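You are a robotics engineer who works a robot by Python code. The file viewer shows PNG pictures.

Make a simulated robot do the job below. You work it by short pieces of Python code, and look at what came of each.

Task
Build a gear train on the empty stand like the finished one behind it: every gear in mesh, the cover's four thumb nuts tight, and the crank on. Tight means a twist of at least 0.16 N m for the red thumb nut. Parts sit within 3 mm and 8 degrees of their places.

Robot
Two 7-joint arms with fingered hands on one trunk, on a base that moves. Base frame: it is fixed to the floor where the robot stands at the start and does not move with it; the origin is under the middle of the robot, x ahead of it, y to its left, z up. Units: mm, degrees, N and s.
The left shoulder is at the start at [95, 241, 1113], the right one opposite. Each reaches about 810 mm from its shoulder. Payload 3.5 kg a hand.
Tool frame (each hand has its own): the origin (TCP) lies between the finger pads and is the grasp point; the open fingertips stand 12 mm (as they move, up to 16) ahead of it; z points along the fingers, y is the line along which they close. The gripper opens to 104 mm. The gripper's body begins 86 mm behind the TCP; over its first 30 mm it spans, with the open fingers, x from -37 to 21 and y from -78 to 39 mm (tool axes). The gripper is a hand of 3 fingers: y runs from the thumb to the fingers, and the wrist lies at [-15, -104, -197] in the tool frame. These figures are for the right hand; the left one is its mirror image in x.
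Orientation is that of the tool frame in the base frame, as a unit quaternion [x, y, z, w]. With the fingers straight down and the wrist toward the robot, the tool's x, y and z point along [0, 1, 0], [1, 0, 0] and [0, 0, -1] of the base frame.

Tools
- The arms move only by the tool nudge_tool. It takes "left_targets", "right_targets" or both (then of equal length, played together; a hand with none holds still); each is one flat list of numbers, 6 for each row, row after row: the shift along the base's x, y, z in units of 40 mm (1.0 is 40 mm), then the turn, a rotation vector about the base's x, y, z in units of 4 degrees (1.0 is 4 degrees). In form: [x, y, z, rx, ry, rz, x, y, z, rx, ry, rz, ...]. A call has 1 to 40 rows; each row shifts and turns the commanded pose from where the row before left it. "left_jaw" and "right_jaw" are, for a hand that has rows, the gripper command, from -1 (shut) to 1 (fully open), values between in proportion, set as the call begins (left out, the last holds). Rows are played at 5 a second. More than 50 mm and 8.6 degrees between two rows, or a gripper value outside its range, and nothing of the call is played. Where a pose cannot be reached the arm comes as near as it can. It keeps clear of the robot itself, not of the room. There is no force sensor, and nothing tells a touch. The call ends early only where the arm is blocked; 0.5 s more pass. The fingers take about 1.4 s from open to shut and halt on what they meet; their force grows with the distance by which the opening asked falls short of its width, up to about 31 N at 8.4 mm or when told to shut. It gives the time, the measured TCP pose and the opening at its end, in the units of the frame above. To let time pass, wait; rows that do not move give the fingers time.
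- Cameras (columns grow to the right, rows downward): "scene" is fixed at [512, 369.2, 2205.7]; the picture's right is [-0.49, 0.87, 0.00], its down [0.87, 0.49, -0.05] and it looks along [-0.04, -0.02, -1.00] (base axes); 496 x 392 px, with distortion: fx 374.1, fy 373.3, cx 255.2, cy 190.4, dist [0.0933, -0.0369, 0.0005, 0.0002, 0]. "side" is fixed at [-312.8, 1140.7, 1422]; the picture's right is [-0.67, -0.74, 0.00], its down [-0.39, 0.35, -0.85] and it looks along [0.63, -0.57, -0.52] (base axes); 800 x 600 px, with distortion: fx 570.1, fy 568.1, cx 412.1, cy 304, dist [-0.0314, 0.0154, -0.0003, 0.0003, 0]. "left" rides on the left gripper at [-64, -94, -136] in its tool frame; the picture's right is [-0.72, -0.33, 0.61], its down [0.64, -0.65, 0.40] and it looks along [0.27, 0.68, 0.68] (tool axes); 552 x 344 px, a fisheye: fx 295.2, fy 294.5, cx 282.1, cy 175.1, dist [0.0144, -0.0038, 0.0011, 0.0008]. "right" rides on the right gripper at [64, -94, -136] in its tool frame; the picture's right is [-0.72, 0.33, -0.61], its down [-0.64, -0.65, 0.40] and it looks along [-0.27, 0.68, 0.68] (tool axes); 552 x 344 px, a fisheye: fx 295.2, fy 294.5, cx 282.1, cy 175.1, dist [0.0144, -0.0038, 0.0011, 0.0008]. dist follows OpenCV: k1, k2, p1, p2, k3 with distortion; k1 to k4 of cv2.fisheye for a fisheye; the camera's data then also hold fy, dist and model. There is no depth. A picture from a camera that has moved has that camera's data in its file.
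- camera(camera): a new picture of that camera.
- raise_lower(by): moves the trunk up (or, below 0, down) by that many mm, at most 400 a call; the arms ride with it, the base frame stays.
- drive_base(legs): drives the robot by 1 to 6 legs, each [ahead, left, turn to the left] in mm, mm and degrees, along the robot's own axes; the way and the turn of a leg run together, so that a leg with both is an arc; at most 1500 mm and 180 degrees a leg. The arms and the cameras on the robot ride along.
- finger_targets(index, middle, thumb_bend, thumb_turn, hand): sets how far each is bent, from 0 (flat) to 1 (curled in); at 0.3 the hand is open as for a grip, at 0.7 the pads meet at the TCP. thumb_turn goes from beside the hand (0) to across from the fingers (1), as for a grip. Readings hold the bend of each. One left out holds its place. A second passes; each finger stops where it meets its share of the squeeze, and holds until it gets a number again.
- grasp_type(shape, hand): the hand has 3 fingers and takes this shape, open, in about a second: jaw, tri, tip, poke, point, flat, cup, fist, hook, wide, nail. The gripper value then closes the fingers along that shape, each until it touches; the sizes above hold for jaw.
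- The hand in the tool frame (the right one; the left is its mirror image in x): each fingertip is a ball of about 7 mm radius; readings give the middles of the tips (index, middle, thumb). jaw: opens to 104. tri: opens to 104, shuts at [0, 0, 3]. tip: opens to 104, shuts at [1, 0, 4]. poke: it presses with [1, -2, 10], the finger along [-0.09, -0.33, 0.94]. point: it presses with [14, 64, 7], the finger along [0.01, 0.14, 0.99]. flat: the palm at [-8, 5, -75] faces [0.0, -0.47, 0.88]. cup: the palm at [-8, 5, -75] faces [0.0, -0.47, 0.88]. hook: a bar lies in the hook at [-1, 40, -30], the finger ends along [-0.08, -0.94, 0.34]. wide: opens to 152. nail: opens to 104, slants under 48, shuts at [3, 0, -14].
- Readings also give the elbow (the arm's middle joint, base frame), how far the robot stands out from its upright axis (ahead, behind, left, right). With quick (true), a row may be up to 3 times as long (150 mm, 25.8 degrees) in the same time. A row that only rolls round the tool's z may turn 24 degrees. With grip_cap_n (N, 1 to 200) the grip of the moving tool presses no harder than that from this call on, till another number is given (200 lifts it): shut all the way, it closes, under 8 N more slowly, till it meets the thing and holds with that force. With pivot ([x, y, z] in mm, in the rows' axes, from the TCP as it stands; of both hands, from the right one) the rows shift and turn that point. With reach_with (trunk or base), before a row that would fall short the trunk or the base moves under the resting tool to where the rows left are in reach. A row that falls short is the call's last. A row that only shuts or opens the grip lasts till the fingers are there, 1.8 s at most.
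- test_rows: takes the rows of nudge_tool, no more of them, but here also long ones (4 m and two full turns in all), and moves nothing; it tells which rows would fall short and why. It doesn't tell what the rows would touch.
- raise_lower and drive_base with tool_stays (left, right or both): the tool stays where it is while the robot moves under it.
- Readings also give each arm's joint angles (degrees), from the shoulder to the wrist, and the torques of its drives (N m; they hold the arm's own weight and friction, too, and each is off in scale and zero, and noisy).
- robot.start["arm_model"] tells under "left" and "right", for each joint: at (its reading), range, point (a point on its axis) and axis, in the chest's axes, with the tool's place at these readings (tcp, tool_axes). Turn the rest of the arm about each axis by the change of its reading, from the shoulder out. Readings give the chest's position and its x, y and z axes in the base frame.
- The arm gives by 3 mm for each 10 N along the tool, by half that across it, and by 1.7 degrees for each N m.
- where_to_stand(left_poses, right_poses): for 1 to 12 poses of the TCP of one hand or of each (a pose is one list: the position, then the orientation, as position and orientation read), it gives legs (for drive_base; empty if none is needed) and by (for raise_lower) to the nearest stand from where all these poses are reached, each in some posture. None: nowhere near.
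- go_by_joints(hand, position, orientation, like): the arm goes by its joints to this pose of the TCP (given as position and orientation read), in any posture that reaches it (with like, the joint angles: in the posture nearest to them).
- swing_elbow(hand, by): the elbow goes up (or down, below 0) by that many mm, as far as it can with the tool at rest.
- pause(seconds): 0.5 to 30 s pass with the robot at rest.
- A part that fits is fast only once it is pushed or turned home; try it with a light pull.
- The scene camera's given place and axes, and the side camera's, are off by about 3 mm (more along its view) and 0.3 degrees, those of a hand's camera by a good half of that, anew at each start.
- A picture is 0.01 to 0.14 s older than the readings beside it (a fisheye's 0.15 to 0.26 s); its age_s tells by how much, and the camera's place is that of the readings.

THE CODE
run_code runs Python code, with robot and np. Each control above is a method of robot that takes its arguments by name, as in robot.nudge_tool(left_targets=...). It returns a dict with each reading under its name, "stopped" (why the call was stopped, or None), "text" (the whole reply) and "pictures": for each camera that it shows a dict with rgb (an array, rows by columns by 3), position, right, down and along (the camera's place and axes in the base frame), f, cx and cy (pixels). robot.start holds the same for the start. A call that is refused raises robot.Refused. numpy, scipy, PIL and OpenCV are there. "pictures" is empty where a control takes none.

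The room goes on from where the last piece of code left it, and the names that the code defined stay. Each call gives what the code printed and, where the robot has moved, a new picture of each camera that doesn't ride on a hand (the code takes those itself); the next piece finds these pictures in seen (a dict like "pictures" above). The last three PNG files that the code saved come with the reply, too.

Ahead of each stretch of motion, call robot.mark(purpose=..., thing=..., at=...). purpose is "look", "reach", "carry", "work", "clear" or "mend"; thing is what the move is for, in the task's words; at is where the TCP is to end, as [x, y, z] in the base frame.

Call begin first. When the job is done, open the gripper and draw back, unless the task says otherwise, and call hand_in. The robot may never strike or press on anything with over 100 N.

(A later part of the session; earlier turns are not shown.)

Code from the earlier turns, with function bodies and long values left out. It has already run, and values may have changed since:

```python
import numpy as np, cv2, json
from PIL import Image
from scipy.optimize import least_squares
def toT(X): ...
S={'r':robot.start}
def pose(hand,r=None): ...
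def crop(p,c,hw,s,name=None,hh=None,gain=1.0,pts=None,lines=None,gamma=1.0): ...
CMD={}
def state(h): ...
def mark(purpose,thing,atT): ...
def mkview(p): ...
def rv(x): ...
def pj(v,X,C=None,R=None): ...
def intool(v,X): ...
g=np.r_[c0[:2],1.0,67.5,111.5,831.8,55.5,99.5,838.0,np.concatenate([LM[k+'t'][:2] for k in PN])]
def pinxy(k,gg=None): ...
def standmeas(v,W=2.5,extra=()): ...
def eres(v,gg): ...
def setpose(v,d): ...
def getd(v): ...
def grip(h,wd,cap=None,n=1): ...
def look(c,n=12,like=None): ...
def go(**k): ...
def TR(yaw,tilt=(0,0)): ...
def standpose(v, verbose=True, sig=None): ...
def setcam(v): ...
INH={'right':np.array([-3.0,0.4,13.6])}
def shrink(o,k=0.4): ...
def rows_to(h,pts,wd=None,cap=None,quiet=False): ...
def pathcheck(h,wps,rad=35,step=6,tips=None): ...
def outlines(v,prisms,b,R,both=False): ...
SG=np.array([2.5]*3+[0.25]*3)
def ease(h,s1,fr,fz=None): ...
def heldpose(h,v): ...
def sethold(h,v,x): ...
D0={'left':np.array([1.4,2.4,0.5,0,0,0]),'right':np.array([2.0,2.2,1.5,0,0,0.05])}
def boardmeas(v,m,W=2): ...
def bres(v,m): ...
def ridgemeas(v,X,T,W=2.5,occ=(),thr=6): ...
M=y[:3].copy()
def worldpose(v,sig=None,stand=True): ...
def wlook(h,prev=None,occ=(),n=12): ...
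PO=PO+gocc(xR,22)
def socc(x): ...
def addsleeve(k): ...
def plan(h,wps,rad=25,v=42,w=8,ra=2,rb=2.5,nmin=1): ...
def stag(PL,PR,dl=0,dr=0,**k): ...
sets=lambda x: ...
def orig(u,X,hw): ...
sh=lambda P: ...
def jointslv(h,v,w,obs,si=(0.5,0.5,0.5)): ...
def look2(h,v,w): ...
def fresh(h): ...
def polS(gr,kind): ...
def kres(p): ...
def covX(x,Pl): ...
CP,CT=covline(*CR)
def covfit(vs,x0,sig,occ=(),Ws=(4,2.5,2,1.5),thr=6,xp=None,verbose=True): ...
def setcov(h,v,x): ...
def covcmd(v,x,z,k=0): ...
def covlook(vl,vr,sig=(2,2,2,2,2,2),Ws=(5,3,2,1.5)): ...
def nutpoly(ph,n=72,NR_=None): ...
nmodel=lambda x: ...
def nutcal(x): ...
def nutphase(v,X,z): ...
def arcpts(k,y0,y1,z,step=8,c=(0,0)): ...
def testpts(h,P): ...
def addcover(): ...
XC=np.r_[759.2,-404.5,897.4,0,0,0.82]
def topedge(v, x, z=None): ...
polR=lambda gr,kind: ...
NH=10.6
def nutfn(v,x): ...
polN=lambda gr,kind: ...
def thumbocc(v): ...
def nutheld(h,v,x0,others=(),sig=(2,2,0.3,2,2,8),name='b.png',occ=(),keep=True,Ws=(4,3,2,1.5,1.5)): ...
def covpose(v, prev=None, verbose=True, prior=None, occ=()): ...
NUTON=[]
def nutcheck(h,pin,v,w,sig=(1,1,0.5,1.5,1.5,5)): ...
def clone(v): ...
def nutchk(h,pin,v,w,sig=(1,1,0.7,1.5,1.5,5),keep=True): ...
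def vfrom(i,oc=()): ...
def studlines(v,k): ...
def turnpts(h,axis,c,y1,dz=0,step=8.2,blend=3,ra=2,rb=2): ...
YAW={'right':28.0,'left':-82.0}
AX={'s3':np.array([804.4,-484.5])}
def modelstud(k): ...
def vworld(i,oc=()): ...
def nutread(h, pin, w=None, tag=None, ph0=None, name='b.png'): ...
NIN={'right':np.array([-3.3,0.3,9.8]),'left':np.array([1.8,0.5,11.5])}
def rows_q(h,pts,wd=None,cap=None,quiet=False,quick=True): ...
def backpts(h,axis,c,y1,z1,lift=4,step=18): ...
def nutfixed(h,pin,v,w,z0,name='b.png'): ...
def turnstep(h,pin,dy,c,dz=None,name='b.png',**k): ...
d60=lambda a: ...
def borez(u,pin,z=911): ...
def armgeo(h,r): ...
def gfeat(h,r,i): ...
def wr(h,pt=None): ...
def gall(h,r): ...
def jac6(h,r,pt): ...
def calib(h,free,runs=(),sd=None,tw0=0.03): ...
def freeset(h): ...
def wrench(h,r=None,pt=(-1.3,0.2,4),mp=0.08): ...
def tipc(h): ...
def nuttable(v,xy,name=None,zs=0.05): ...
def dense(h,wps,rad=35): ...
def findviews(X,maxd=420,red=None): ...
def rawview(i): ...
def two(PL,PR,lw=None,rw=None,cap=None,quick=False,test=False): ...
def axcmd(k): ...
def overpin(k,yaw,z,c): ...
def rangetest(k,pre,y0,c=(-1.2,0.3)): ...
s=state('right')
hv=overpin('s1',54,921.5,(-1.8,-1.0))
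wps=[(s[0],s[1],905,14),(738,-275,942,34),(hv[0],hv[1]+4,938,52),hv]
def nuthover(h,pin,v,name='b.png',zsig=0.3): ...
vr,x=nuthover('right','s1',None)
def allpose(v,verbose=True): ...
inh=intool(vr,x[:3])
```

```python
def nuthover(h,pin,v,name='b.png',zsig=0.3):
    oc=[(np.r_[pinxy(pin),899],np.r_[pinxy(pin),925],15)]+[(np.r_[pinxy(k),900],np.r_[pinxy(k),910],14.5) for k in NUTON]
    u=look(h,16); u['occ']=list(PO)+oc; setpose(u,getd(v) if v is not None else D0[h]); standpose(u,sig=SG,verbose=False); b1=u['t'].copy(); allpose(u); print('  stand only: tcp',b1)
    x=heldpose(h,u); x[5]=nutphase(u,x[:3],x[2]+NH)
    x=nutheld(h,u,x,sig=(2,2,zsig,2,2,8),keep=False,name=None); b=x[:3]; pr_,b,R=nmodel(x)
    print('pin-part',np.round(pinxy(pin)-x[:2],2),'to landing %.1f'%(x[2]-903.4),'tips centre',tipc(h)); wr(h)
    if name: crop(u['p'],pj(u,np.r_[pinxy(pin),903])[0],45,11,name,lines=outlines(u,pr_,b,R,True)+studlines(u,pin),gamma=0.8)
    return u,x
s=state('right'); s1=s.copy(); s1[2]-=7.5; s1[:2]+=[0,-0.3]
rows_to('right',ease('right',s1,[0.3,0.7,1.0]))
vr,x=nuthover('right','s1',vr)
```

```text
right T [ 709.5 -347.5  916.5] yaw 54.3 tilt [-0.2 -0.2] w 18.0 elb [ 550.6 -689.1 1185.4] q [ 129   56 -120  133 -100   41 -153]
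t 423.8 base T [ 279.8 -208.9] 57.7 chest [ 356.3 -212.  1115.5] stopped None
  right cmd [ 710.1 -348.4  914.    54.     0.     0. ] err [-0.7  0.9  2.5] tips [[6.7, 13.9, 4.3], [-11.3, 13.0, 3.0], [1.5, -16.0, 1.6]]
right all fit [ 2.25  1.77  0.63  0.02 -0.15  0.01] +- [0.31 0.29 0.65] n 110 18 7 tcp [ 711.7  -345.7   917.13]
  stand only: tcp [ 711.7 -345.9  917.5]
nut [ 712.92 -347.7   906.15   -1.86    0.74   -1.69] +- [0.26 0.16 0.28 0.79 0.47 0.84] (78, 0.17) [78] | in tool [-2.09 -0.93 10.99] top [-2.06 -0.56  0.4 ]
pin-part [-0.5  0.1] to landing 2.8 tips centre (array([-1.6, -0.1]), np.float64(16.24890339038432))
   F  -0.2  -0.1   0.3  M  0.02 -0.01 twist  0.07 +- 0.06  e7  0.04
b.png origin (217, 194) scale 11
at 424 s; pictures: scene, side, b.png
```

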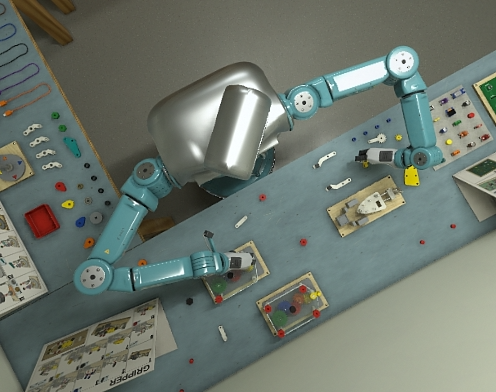

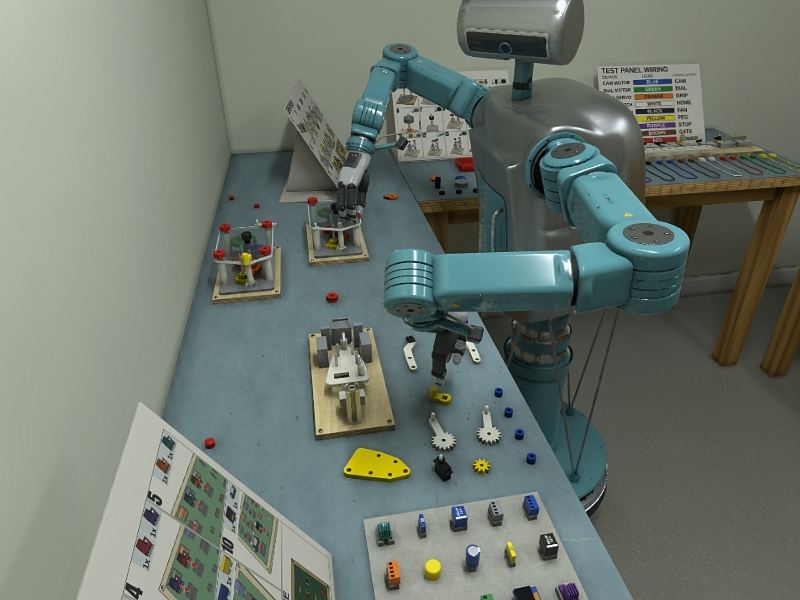

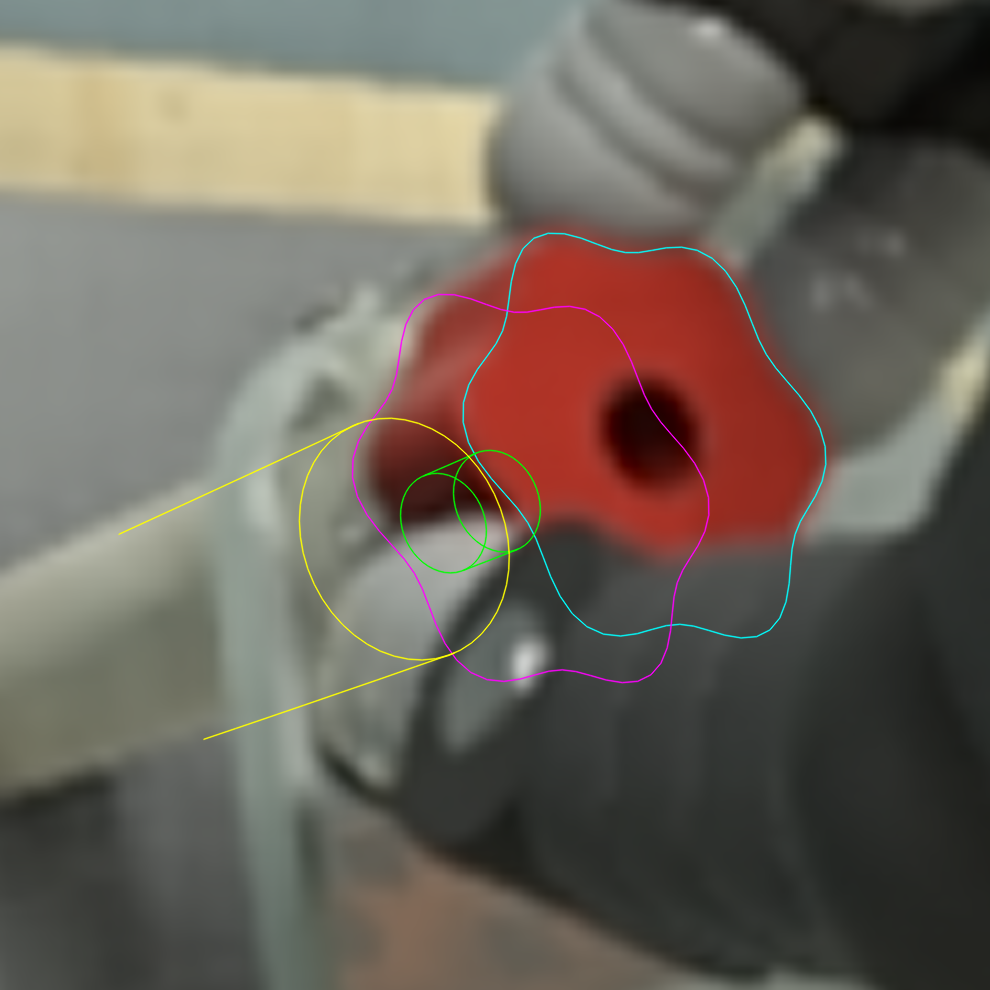

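```python
s=state('right'); s1=s.copy(); s1[2]-=4.6; s1[:2]+=[-0.2,0]
rows_to('right',ease('right',s1,[0.3,0.6,0.85,1.0]))
vr,x=nuthover('right','s1',vr,zsig=0.6)
```

```text
right T [ 709.8 -348.3  914.2] yaw 54.2 tilt [-0.1 -0.4] w 18.0 elb [ 552.4 -688.1 1180.9] q [ 128   56 -120  133 -101   40 -153]
t 424.7 base T [ 279.8 -208.9] 57.7 chest [ 356.1 -211.8 1115.6] stopped None
  right cmd [ 709.9 -348.4  909.4   54.     0.     0. ] err [-0.1  0.1  4.8] tips [[6.7, 13.9, 4.3], [-11.3, 13.0, 3.0], [1.5, -16.0, 1.6]]
right all fit [ 1.71  2.93  0.29 -0.03  0.06  0.14] +- [0.32 0.31 0.75] n 109 17 3 tcp [ 711.56 -345.35  914.49]
  stand only: tcp [ 711.4 -345.5  914.8]
nut [ 712.86 -347.19  902.94   -1.62    0.74   -2.22] +- [0.45 0.22 0.5  0.85 0.52 0.86] (79, 0.2) [79] | in tool [-2.06 -0.75 11.56] top [-2.06 -0.41  0.96]
pin-part [-0.5 -0.5] to landing -0.5 tips centre (array([-1.6, -0.1]), np.float64(16.24890339038432))
   F  -0.6  -2.5   1.9  M  0.01  0.03 twist -0.03 +- 0.06  e7 -0.08
b.png origin (219, 194) scale 11
at 425 s; pictures: scene, side, b.png
```

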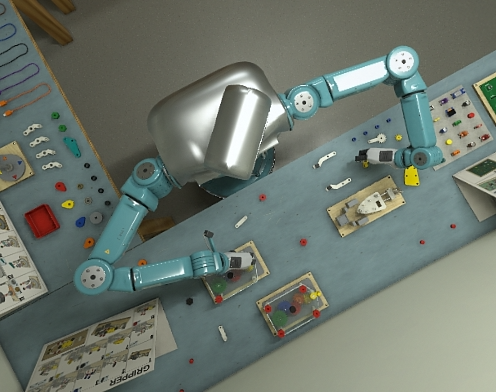

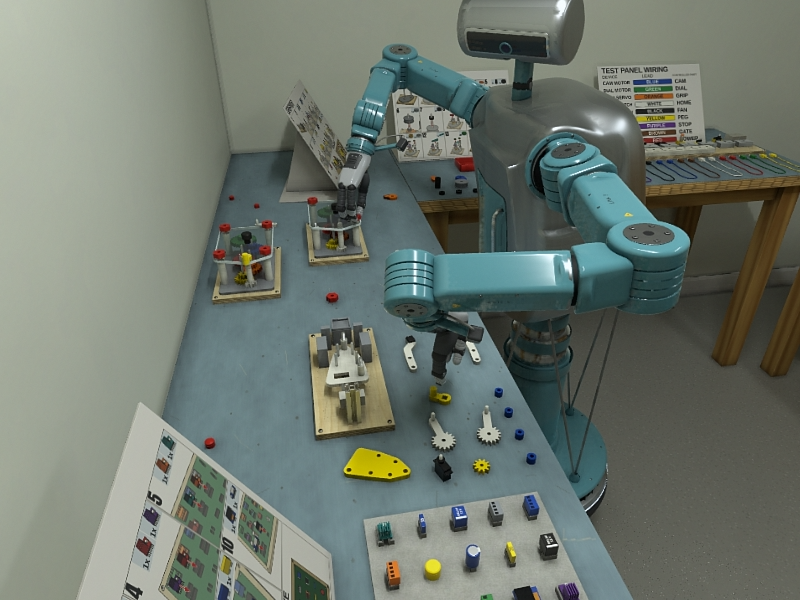

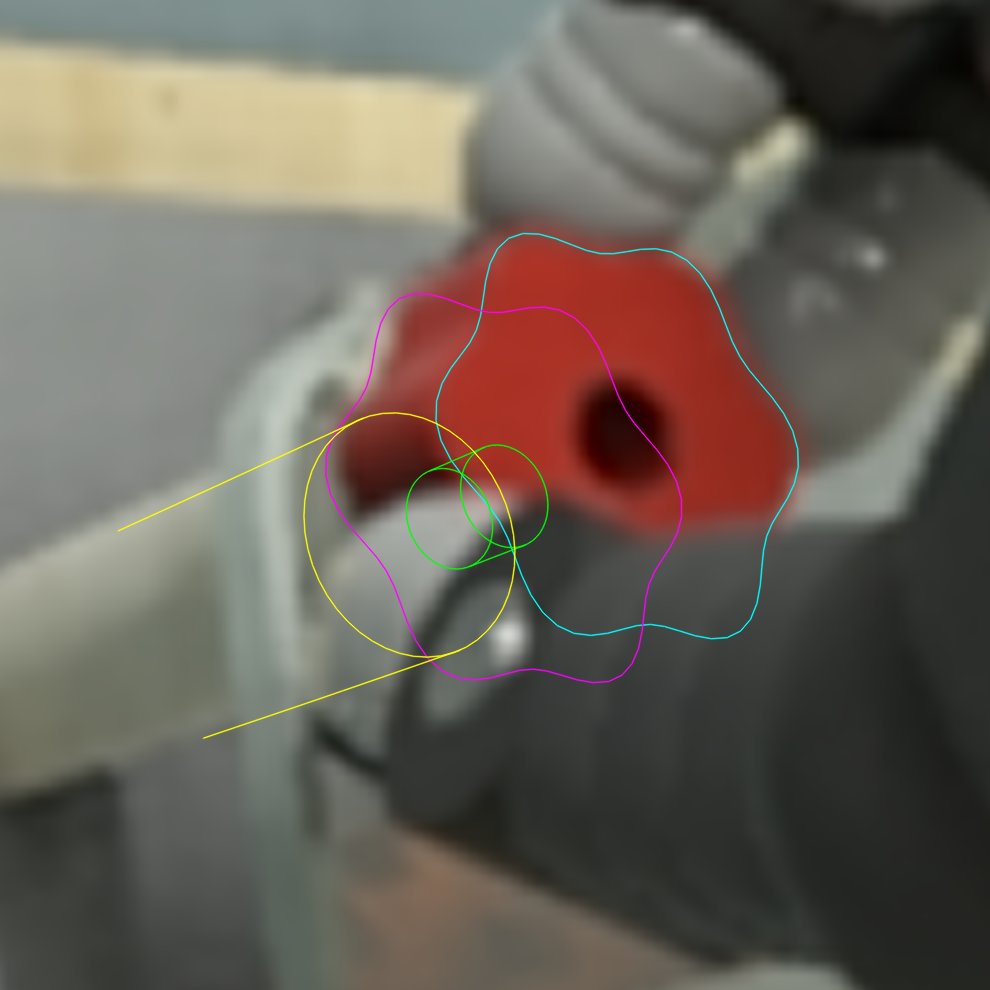

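```python
AX['s1']=np.array([711.05,-350.1]); TOT={'s1':0}
def stroke(h,pin,y1,c,wd=None,cap=None,step=11,dz=None,name='b.png'):
    dy=YAW[h]-y1; P=turnpts(h,AX[pin],c,y1,dz=-dy/360 if dz is None else dz,step=step,ra=2.5,rb=2.5); rows_q(h,P,wd=wd,cap=cap,quiet=True,quick=step>8.5); YAW[h]=y1
    if S['r']['stopped']: raise RuntimeError('stopped')
    print('t',S['r']['time'],'cmd',state(h)[:3],'yaw',y1,'err',toT(pose(h)[0])-CMD[h][0],'w',S['r'][h+'_grip_width'],'q',np.round(S['r'][h+'_joint angles']).astype(int),'tips centre',tipc(h))
    o=nutread(h,pin,None,name=name); o['w']=wr(h); TOT[pin]+=dy; return o
NIN['right']=np.array([-1.8,-0.3,10.8])
o=nutread('right','s1',None,name=None)
mark('work','red thumb nut',state('right'))
o=stroke('right','s1',-282,(-1.6,-0.2),cap=12,dz=-0.3)
```

```text
right yaw 54.3 phase 57.4 in-hand 3.2 in tool [-1.74 -1.04 11.06] tq [0.0, 0.14, -0.06] tips [[6.7, 13.9, 4.3], [-11.3, 13.0, 3.0], [1.5, -16.0, 1.6]]
t 431.8 cmd [ 709.5 -349.6  909.1] yaw -282 err [-0.9 -0.1  4.7] w 17.9 q [ 139   49 -135  123  -58   30  150] tips centre (array([-2.1, -0.4]), np.float64(16.224420384247708))
right yaw 78.0 phase 21.8 in-hand 3.8 in tool [-2.41 -0.2  10.96] tq [-0.29, -0.46, -0.04] tips [[6.2, 13.6, 3.2], [-11.3, 13.0, 3.0], [0.3, -16.4, 1.7]]
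   F  -2.2  -0.8   1.4  M  0.02 -0.00 twist  0.05 +- 0.07  e7 -0.06
at 432 s; pictures: scene, side, b.png
```

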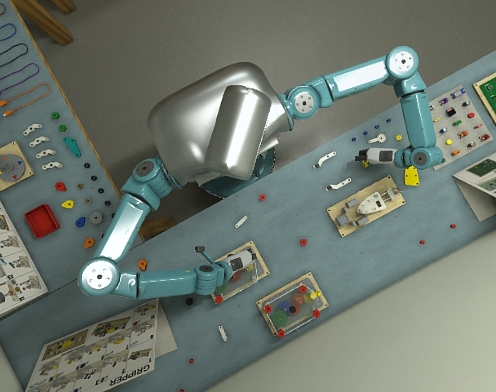

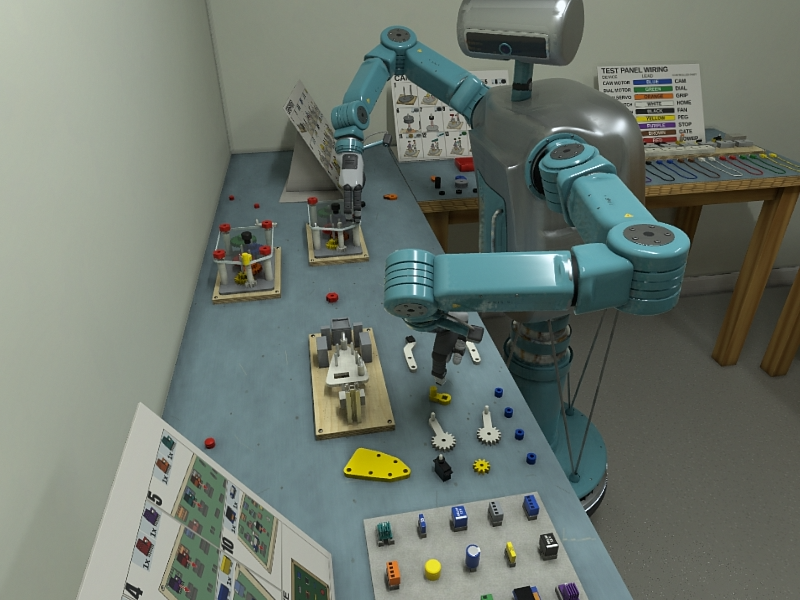

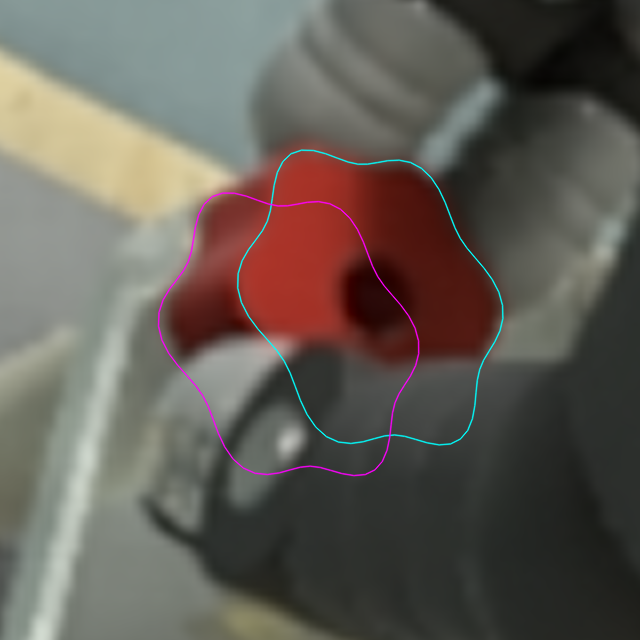

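```python
def nutlook(h,pin,z0,name='b.png'):
    oc=[(np.r_[pinxy(pin),899],np.r_[pinxy(pin),915],15)]+[(np.r_[pinxy(k),900],np.r_[pinxy(k),910],14.5) for k in NUTON]
    u=look(h,16); u['occ']=list(PO)+oc; setpose(u,D0[h]); standpose(u,sig=np.array([2,2,2,.25,.25,.7]),verbose=False); allpose(u)
    X=np.r_[pinxy(pin),z0]; ph=nutphase(u,X,z0+NH); x=nutheld(h,u,np.r_[X,0,0,ph],sig=(0.25,0.25,2,0.5,0.5,10),keep=False,name=name)
    c=intool(u,x[:3]); print('  nut z %.2f (expected %.2f) phase %.1f'%(x[2],903.4-TOT[pin]/360,x[5]%60),'in tool',c,'axis in cmd frame',x[:2]-(u['t']-state(h)[:3])[:2]); return u,x,c
def swingback(h,pin,y1,z1,wd=33,lift=9,c=(-1.2,0.2)):
    P=backpts(h,AX[pin],c,y1,z1,lift=lift); mark('reach','red thumb nut',P[-1]); rows_q(h,P,wd=wd,quiet=True); YAW[h]=y1
    if S['r']['stopped']: raise RuntimeError('stopped')
    print('t',S['r']['time'],'cmd',state(h)[:3],'err',toT(pose(h)[0])-CMD[h][0],'q',np.round(S['r'][h+'_joint angles']).astype(int)); wr(h)
    return nutlook(h,pin,903.4-TOT[pin]/360)
vr,x,c=swingback('right','s1',54,910.2)
```

```text
t 437.7 cmd [ 710.  -349.6  910.2] err [-0.7 -0.5  5.2] q [ 133   54 -127  133 -102   36 -151]
   F   0.2  -0.2  -0.7  M -0.00 -0.02 twist -0.03 +- 0.06  e7 -0.02
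right all fit [ 1.72  2.46  0.18  0.1  -0.12 -0.03] +- [0.31 0.33 0.79] n 114 19 3 tcp [ 711.03 -347.59  915.58]
nut [ 712.67 -347.36  902.65   -0.17    0.44   21.72] +- [0.22 0.11 0.26 0.39 0.31 0.68] (109, 0.21) [109] | in tool [-1.14  1.13 12.94] top [-1.24  1.22  2.34]
  nut z 902.65 (expected 902.47) phase 21.7 in tool [-1.1  1.1 12.9] axis in cmd frame [ 711.6 -349.3]
at 438 s; pictures: scene, side, b.png
```

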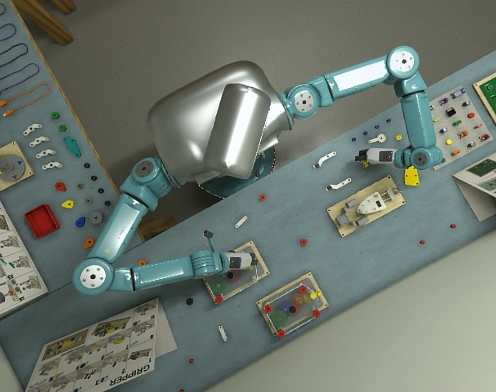

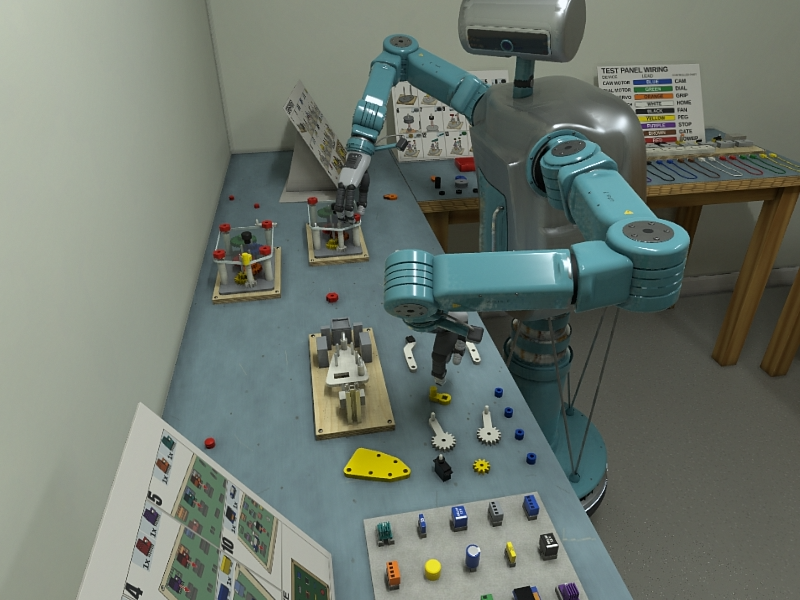

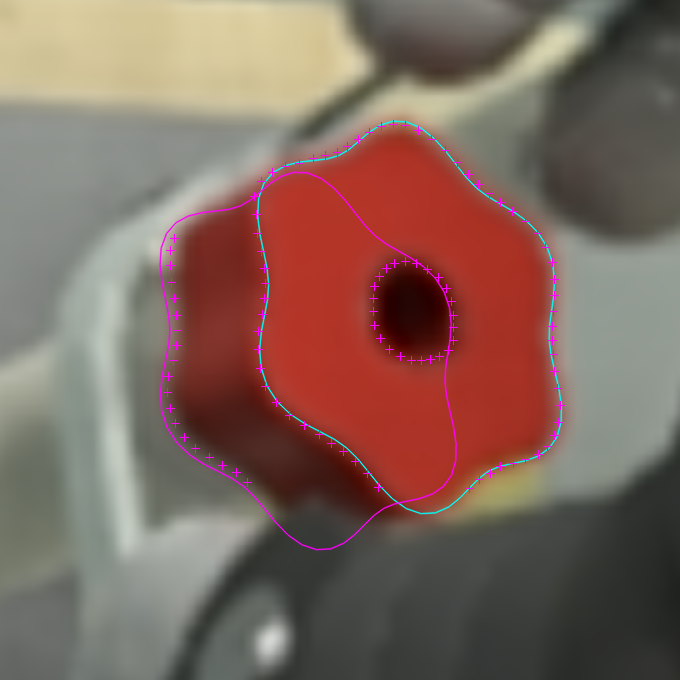

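```python
def stroke(h,pin,y1,c,wd=None,cap=None,step=11,dz=None,name='b.png'):
    dy=YAW[h]-y1; P=turnpts(h,AX[pin],c,y1,dz=-dy/360 if dz is None else dz,step=step,ra=2.5,rb=2.5)
    if wd is not None: s=state(h); s[3]=YAW[h]; P=np.r_[[s],P]; mark('work','red thumb nut',P[-1])
    rows_q(h,P,wd=wd,cap=cap,quiet=True,quick=step>8.5); YAW[h]=y1
    if S['r']['stopped']: raise RuntimeError('stopped')
    print('t',S['r']['time'],'cmd',state(h)[:3],'yaw',y1,'err',toT(pose(h)[0])-CMD[h][0],'w',S['r'][h+'_grip_width'],'q',np.round(S['r'][h+'_joint angles']).astype(int),'tips centre',tipc(h))
    o=nutread(h,pin,None,name=name); o['w']=wr(h); TOT[pin]+=dy; return o
def settle(h,c,want=(-1.2,0.3,10.6)):
    d=c-np.array(want); s=state(h); s[3]=YAW[h]; mv=TR(s[3])@d; mv[:2]=shrink(mv,0.4) if np.linalg.norm(mv[:2])>1.2 else 0; mv[2]*=abs(mv[2])>1.0
    if np.any(mv!=0): print('settle',mv); rows_to(h,[s+np.r_[mv*0.6,0,0,0],s+np.r_[mv,0,0,0]],quiet=True)
settle('right',c)
o=stroke('right','s1',-282,(-1.2,0.2),wd=11.5,cap=16,dz=0)
```

```text
settle [ 0.   0.  -2.3]
t 446.2 cmd [ 709.8 -350.   907.9] yaw -282 err [0.1 0.2 3. ] w 15.2 q [ 138   49 -134  123  -59   31  150] tips centre (array([-1.5, -0.7]), np.float64(16.846317528136307))
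right yaw 78.4 phase 51.4 in-hand 33.0 in tool [-2.16  1.13 10.93] tq [0.07, -0.37, -0.07] tips [[6.3, 14.2, 4.2], [-10.8, 13.3, 4.1], [1.0, -17.4, 2.6]]
   F  -1.3  -2.7  -4.0  M  0.00  0.09 twist -0.10 +- 0.07  e7 -0.09
at 446 s; pictures: scene, side, b.png
```

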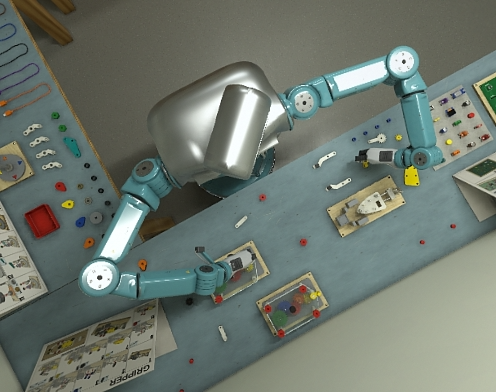

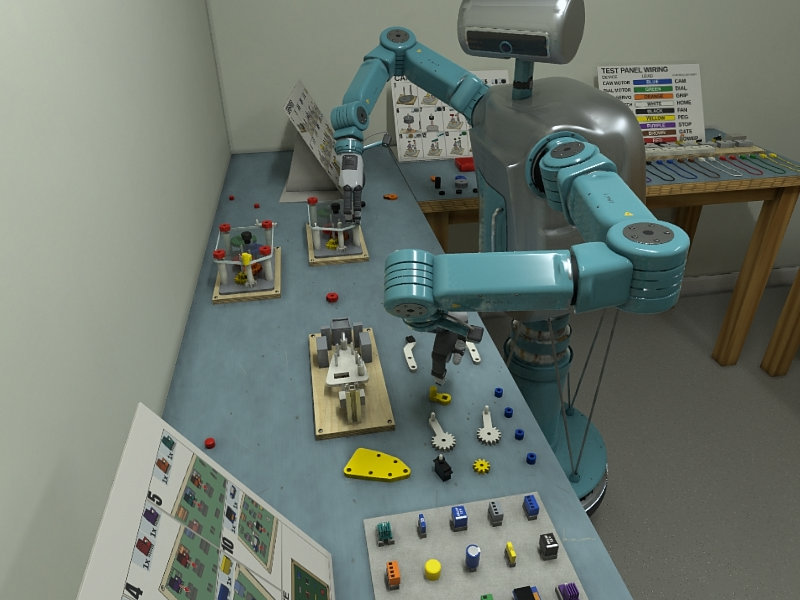

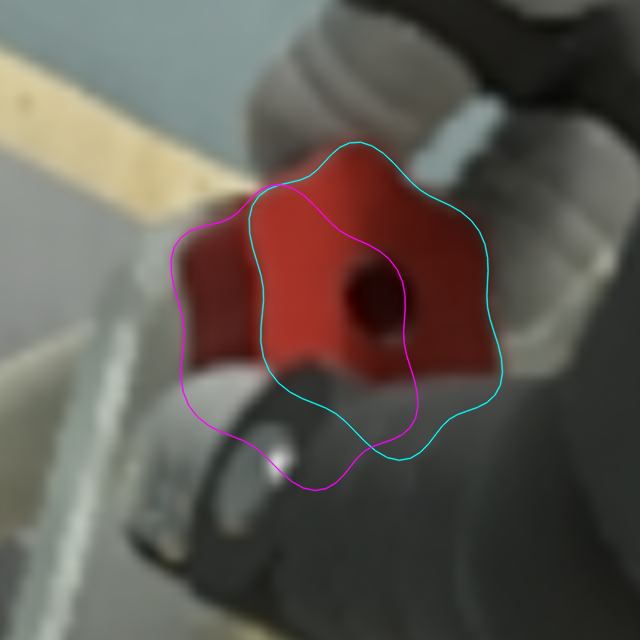

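```python
TOT['s1']-=6
vr,x,c=swingback('right','s1',54,907.0,lift=10)
assert abs(c[0]+1.2)<2.5 and abs(c[1])<2.5 and 8<c[2]<14
ph=x[5]; settle('right',c)
o=stroke('right','s1',-282,(-1.2,0.2),wd=11.5,cap=16,dz=-0.4,name='a.png')
lag=d60(o['ph']-(ph-336)); TOT['s1']-=lag; print('lag',lag,TOT)
```

```text
t 452.1 cmd [ 710.  -349.6  907. ] err [-2.1 -0.9  4.2] q [ 130   55 -124  133 -102   38 -152]
   F   0.2  -1.7  -2.2  M -0.00 -0.06 twist  0.07 +- 0.06  e7  0.04
right all fit [ 3.39  3.11  1.33  0.09 -0.13 -0.06] +- [0.32 0.33 0.77] n 110 17 3 tcp [ 711.3  -347.35  912.53]
nut [ 712.65 -347.24  901.5    -0.59    0.3    -8.48] +- [0.21 0.11 0.26 0.37 0.31 0.71] (110, 0.21) [110] | in tool [-0.98  0.83 11.03] top [-1.01  0.99  0.44]
  nut z 901.50 (expected 901.55) phase 51.5 in tool [-1.   0.8 11. ] axis in cmd frame [ 711.3 -349.5]
t 459.9 cmd [ 709.8 -350.   906.6] yaw -282 err [-1.8 -0.3  4.3] w 16.3 q [ 136   51 -132  123  -62   32  152] tips centre (array([-2.6,  1.2]), np.float64(15.986288983061517))
right yaw 78.3 phase 28.7 in-hand 10.5 in tool [-2.01  2.16 10.9 ] tq [0.09, -0.58, 0.05] tips [[6.7, 14.2, 3.2], [-10.6, 15.1, 2.7], [0.7, -14.4, 2.3]]
   F  -0.2   0.0   0.0  M -0.02 -0.03 twist  0.07 +- 0.07  e7  0.03
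lag 13.211735530151088 {'s1': np.float64(988.7882644698489)}
at 460 s; pictures: scene, side, b.png, a.png
```

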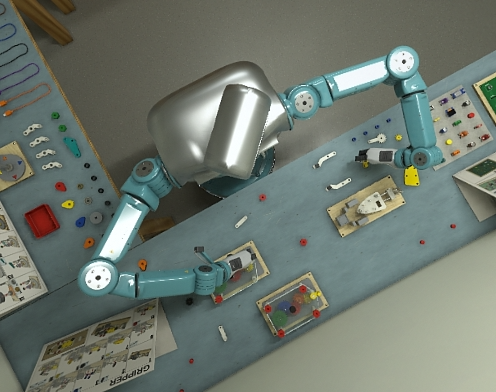

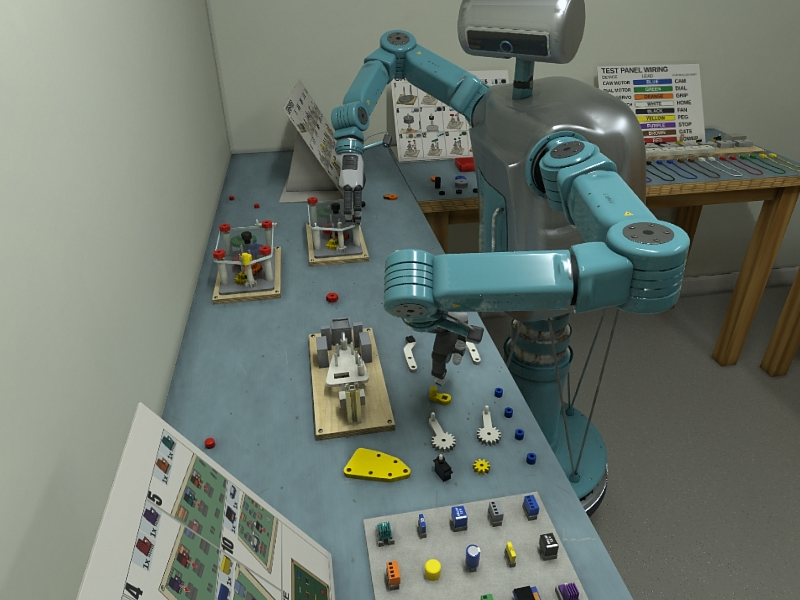

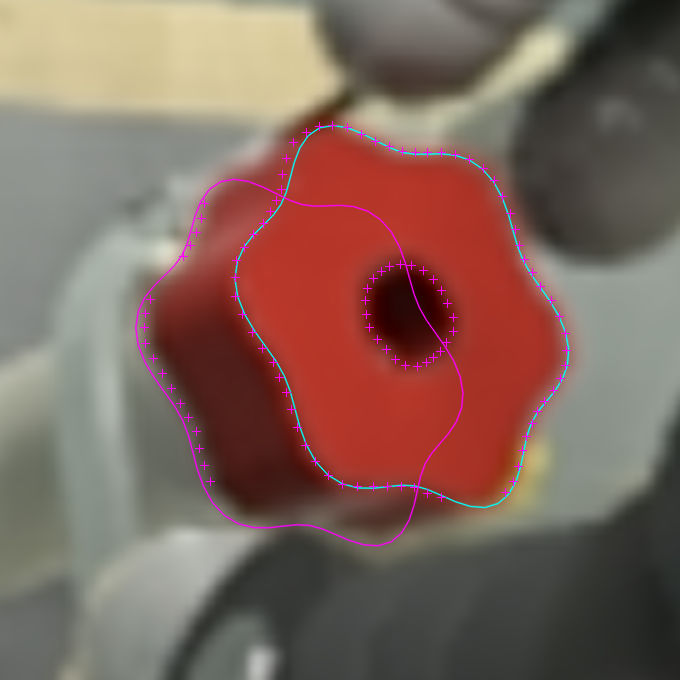

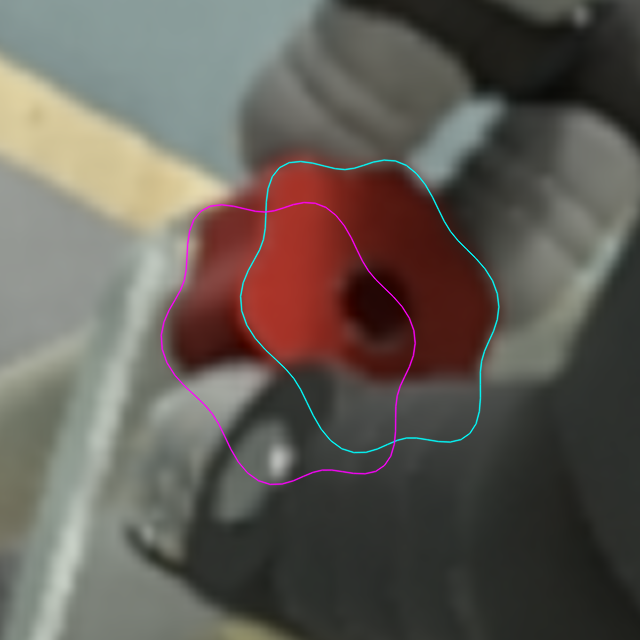

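```python
vr,x,c=swingback('right','s1',54,906.3,lift=10)
assert abs(c[0]+1.2)<2.5 and abs(c[1])<2.5 and 8<c[2]<14 and x[2]>900.1
ph=x[5]; settle('right',c,want=(-1.2,0.3,10.9))
o=stroke('right','s1',-286,(-1.2,0.2),wd=11.5,cap=16,dz=-0.3,name='a.png')
lag=d60(o['ph']-(ph-340)); TOT['s1']-=lag; print('lag',lag,TOT)
```

```text
t 466.0 cmd [ 710.  -349.6  906.3] err [-1.2 -0.9  6.1] q [ 135   54 -128  133 -100   36 -152]
   F  -0.7   1.1   1.8  M  0.01  0.03 twist  0.08 +- 0.06  e7  0.04
right all fit [ 2.6   2.13 -0.81 -0.07  0.12 -0.34] +- [0.33 0.36 0.88] n 111 19 0 tcp [ 711.37 -348.37  911.59]
nut [ 712.68 -347.51  901.63   -0.11    0.3    27.61] +- [0.21 0.1  0.25 0.37 0.31 0.62] (114, 0.18) [114] | in tool [-0.55  1.47  9.96] top [-0.59  1.51 -0.64]
  nut z 901.63 (expected 900.65) phase 27.6 in tool [-0.5  1.5 10. ] axis in cmd frame [ 711.3 -348.7]
settle [0.1 0.9 0. ]
t 474.7 cmd [ 709.8 -350.   906. ] yaw -286 err [-1.  0.  6.] w 15.5 q [ 138   49 -136  124  -65   28  159] tips centre (array([-3.2,  0.5]), np.float64(16.978313442986554))
right yaw 74.2 phase 54.6 in-hand 40.4 in tool [-1.25  0.84 10.93] tq [0.11, -0.4, -0.06] tips [[5.5, 15.1, 3.7], [-11.1, 15.6, 4.2], [2.0, -15.6, 2.9]]
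   F   0.0  -1.8  -2.5  M -0.02  0.02 twist -0.11 +- 0.07  e7 -0.08
lag 6.99102706416619 {'s1': np.float64(1321.7972374056826)}
at 475 s; pictures: scene, side, b.png, a.png
```

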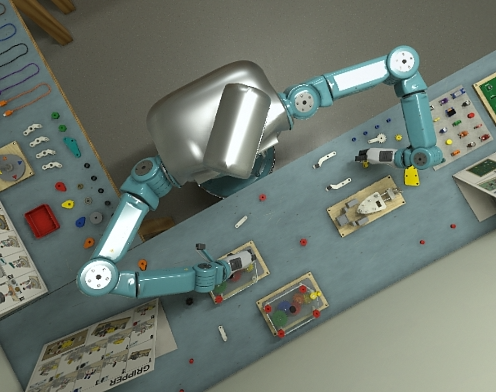

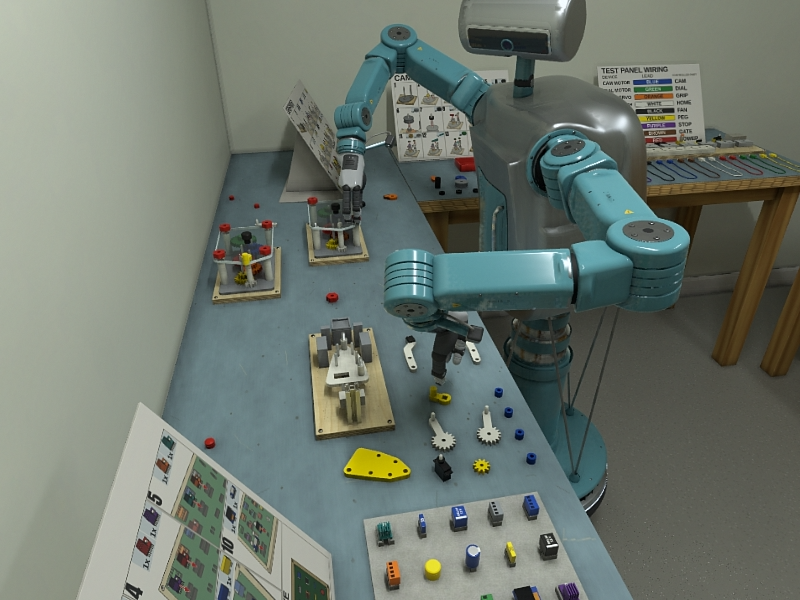

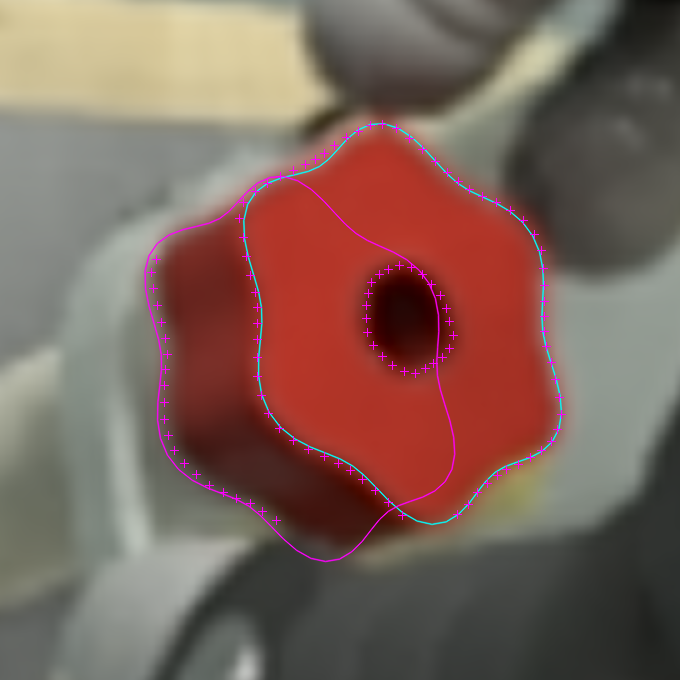

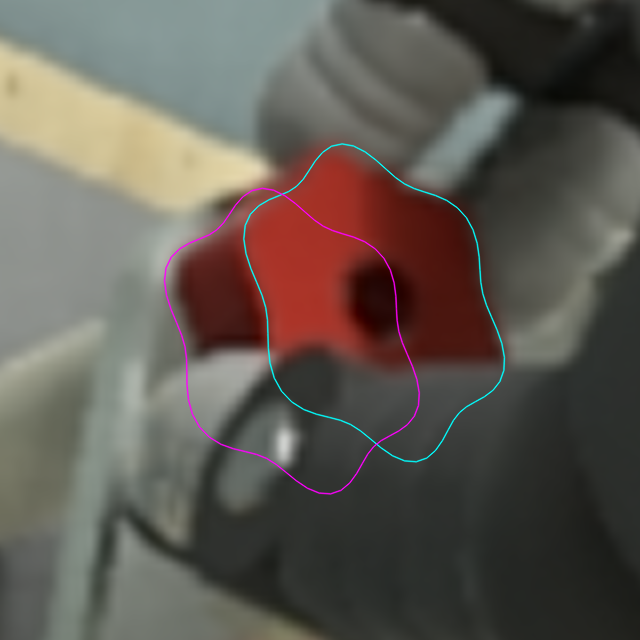

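```python
vr,x,c=swingback('right','s1',50,905.8,lift=10); ph=x[5]
```

```text
t 480.7 cmd [ 710.  -349.5  905.8] err [ 0.7 -1.   4.2] q [ 128   55 -122  134 -108   40 -144]
   F  -0.5  -1.0  -1.2  M  0.01  0.05 twist -0.03 +- 0.06  e7 -0.02
right all fit [-0.02  2.57  0.38  0.12 -0.11  0.09] +- [0.29 0.28 0.7 ] n 116 54 3 tcp [ 710.72 -347.88  910.38]
nut [ 712.76 -347.38  899.34   -0.4     0.49   -3.69] +- [0.21 0.1  0.25 0.36 0.31 0.64] (118, 0.2) [118] | in tool [-1.22  1.66 11.05] top [-1.26  1.8   0.45]
  nut z 899.34 (expected 899.73) phase 56.3 in tool [-1.2  1.7 11.1] axis in cmd frame [ 712. -349.]
at 481 s; pictures: scene, side, b.png
```

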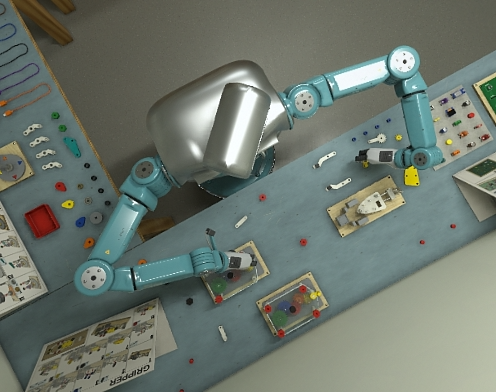

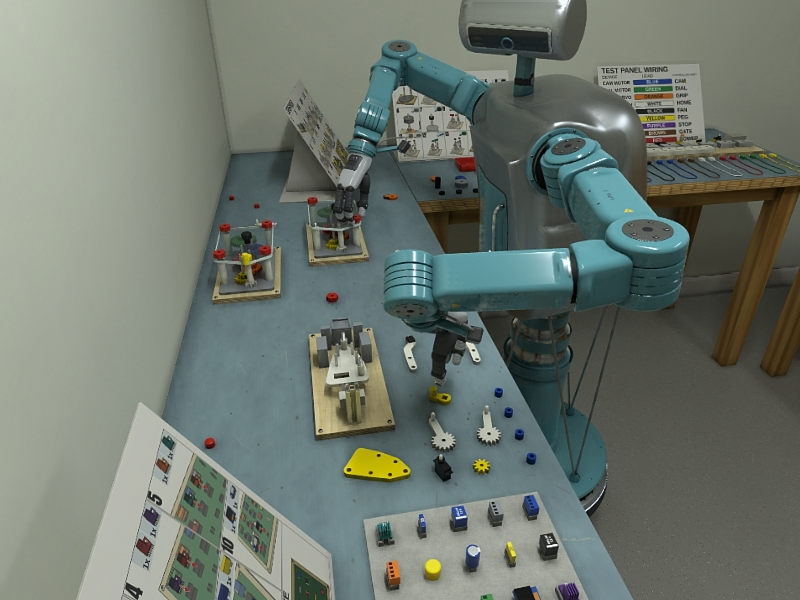

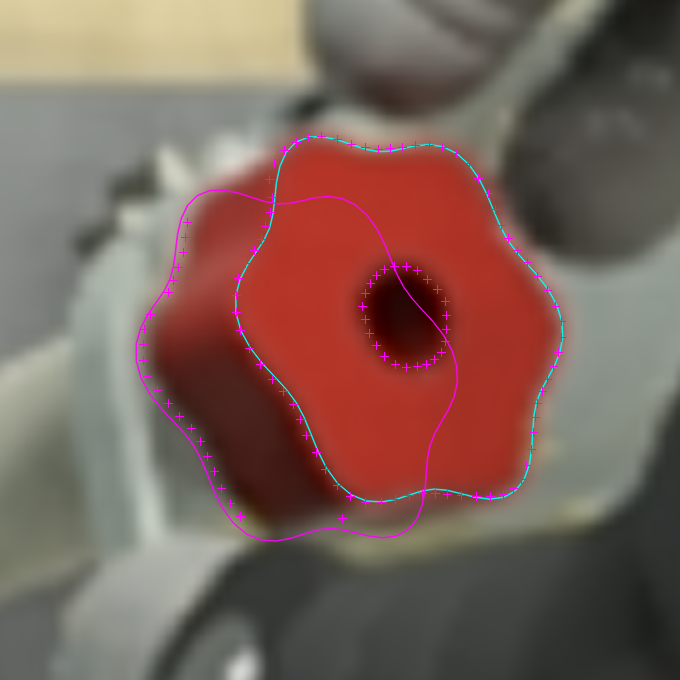

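```python
def tighten(h,pin,first,ph,c=(-0.7,0.2),dz0=1.0,start=True,ymin=-290,cum=0):
    if start:
        o=stroke(h,pin,YAW[h]-first,c,wd=10,cap=24,dz=dz0,step=10); lag=(o['ph']-(ph-first)+12)%60-12; TOT[pin]-=lag; ph=o['ph']; print('   lag %.1f total %.0f'%(lag,TOT[pin])); cum=max(lag-6,0); tw=o['w'][5]
    else: tw=wrench(h)[0][5]
    while YAW[h]>ymin:
        dy=28 if cum<9 and tw<0.15 else 10
        o=stroke(h,pin,YAW[h]-dy,c,dz=0,step=8); lag=(o['ph']-(ph-dy)+12)%60-12; TOT[pin]-=lag; ph=o['ph']; tw=o['w'][5]; cum=max(0,cum+lag-(2 if dy>20 else 0))
        print('   lag %.1f cum %.1f total %.0f'%(lag,cum,TOT[pin]))
        if tw>0.26 or cum>26 or abs(o['intool'][0]+1)>2.3 or abs(o['w'][0])>6.5: break
    return ph,cum
AX['s1']=np.array([711.3,-349.6]); NIN['right']=np.array([-1.2,0.5,11.0])
settle('right',c,want=(-0.9,0.3,10.9))
ph,cum=tighten('right','s1',120,ph)
```

```text
settle [ 0.8  0.6 -0. ]
t 485.4 cmd [ 711.9 -349.2  906.8] yaw -70 err [-3.  -0.6  2.8] w 14.7 q [ 125   16 -116  118  -87  100  -14] tips centre (array([ 1.1, -0.5]), np.float64(16.67923826422812))
right yaw -69.7 phase 2.8 in-hand 12.6 in tool [ 0.58  0.04 11.29] tq [-1.28, 1.31, 0.31] tips [[7.1, 15.1, 4.1], [-10.2, 11.8, 3.6], [-0.1, -17.1, 2.6]]
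   F   3.8   3.2  -3.2  M -0.03 -0.03 twist  0.14 +- 0.05  e7  0.30
   lag 6.5 total 1435
t 487.0 cmd [ 712.  -349.5  906.8] yaw -98 err [-1.  -0.2  4.9] w 15.1 q [ 126   12 -119  106  -71  100    1] tips centre (array([-1., -0.]), np.float64(15.957567921310881))
right yaw -97.6 phase 41.3 in-hand 18.9 in tool [-0.75 -0.35 11.2 ] tq [-0.41, 1.5, 0.23] tips [[6.8, 13.9, 3.4], [-10.7, 12.6, 4.4], [3.0, -15.5, 2.2]]
   F   1.5   3.0  -3.3  M -0.01  0.01 twist  0.11 +- 0.05  e7  0.22
   lag 6.5 cum 5.0 total 1457
t 488.5 cmd [ 712.  -349.8  906.8] yaw -126 err [-0.6 -0.2  3.9] w 15.2 q [ 123   12 -119   95  -59  101   17] tips centre (array([-2.,  0.]), np.float64(16.440232441542612))
right yaw -125.3 phase 23.2 in-hand 28.5 in tool [-1.45  0.14 11.16] tq [0.5, 1.57, 0.22] tips [[6.8, 13.9, 3.4], [-11.0, 13.8, 4.1], [-0.1, -16.3, 2.9]]
   F  -0.7   3.7  -3.7  M -0.02  0.03 twist  0.16 +- 0.05  e7  0.20
   lag 9.9 cum 12.9 total 1475
t 489.5 cmd [ 711.9 -350.   906.8] yaw -136 err [-0.3 -0.5  3.8] w 15.2 q [ 122   13 -119   92  -55  101   23] tips centre (array([-2.,  0.]), np.float64(16.440232441542612))
right yaw -135.6 phase 14.2 in-hand 29.8 in tool [-1.68  0.22 11.17] tq [0.44, 1.33, 0.22] tips [[6.8, 13.9, 3.4], [-11.0, 13.8, 4.1], [-0.1, -16.3, 2.9]]
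   F   0.2   3.1  -2.6  M -0.01  0.02 twist  0.16 +- 0.05  e7  0.20
   lag 1.0 cum 13.9 total 1484
t 490.7 cmd [ 711.9 -350.1  906.8] yaw -146 err [ 0.1 -0.2  4.8] w 16.0 q [ 122   14 -120   90  -50   99   29] tips centre (array([-1.9, -0. ]), np.float64(16.426434054148054))
right yaw -145.6 phase 4.5 in-hand 30.1 in tool [-2.03  0.2  11.11] tq [0.64, 1.3, 0.19] tips [[6.8, 13.9, 3.4], [-10.7, 13.9, 3.3], [0.1, -16.3, 2.4]]
   F   0.1   3.3  -3.2  M  0.03  0.00 twist  0.13 +- 0.05  e7  0.17
   lag 0.2 cum 14.2 total 1494
t 491.9 cmd [ 711.8 -350.2  906.8] yaw -156 err [ 0.1 -2.5  5.1] w 15.3 q [ 122   16 -121   88  -46   97   35] tips centre (array([-2.6,  0.2]), np.float64(16.266716522993228))
right yaw -155.7 phase 54.1 in-hand 29.8 in tool [-2.35  0.26 11.1 ] tq [1.08, 0.47, 0.18] tips [[5.0, 14.6, 4.0], [-11.0, 14.1, 3.9], [0.4, -15.8, 2.0]]
   F  -2.2   0.8  -3.1  M -0.04 -0.05 twist  0.32 +- 0.05  e7  0.16
   lag -0.3 cum 13.8 total 1504
at 492 s; pictures: scene, side, b.png
```

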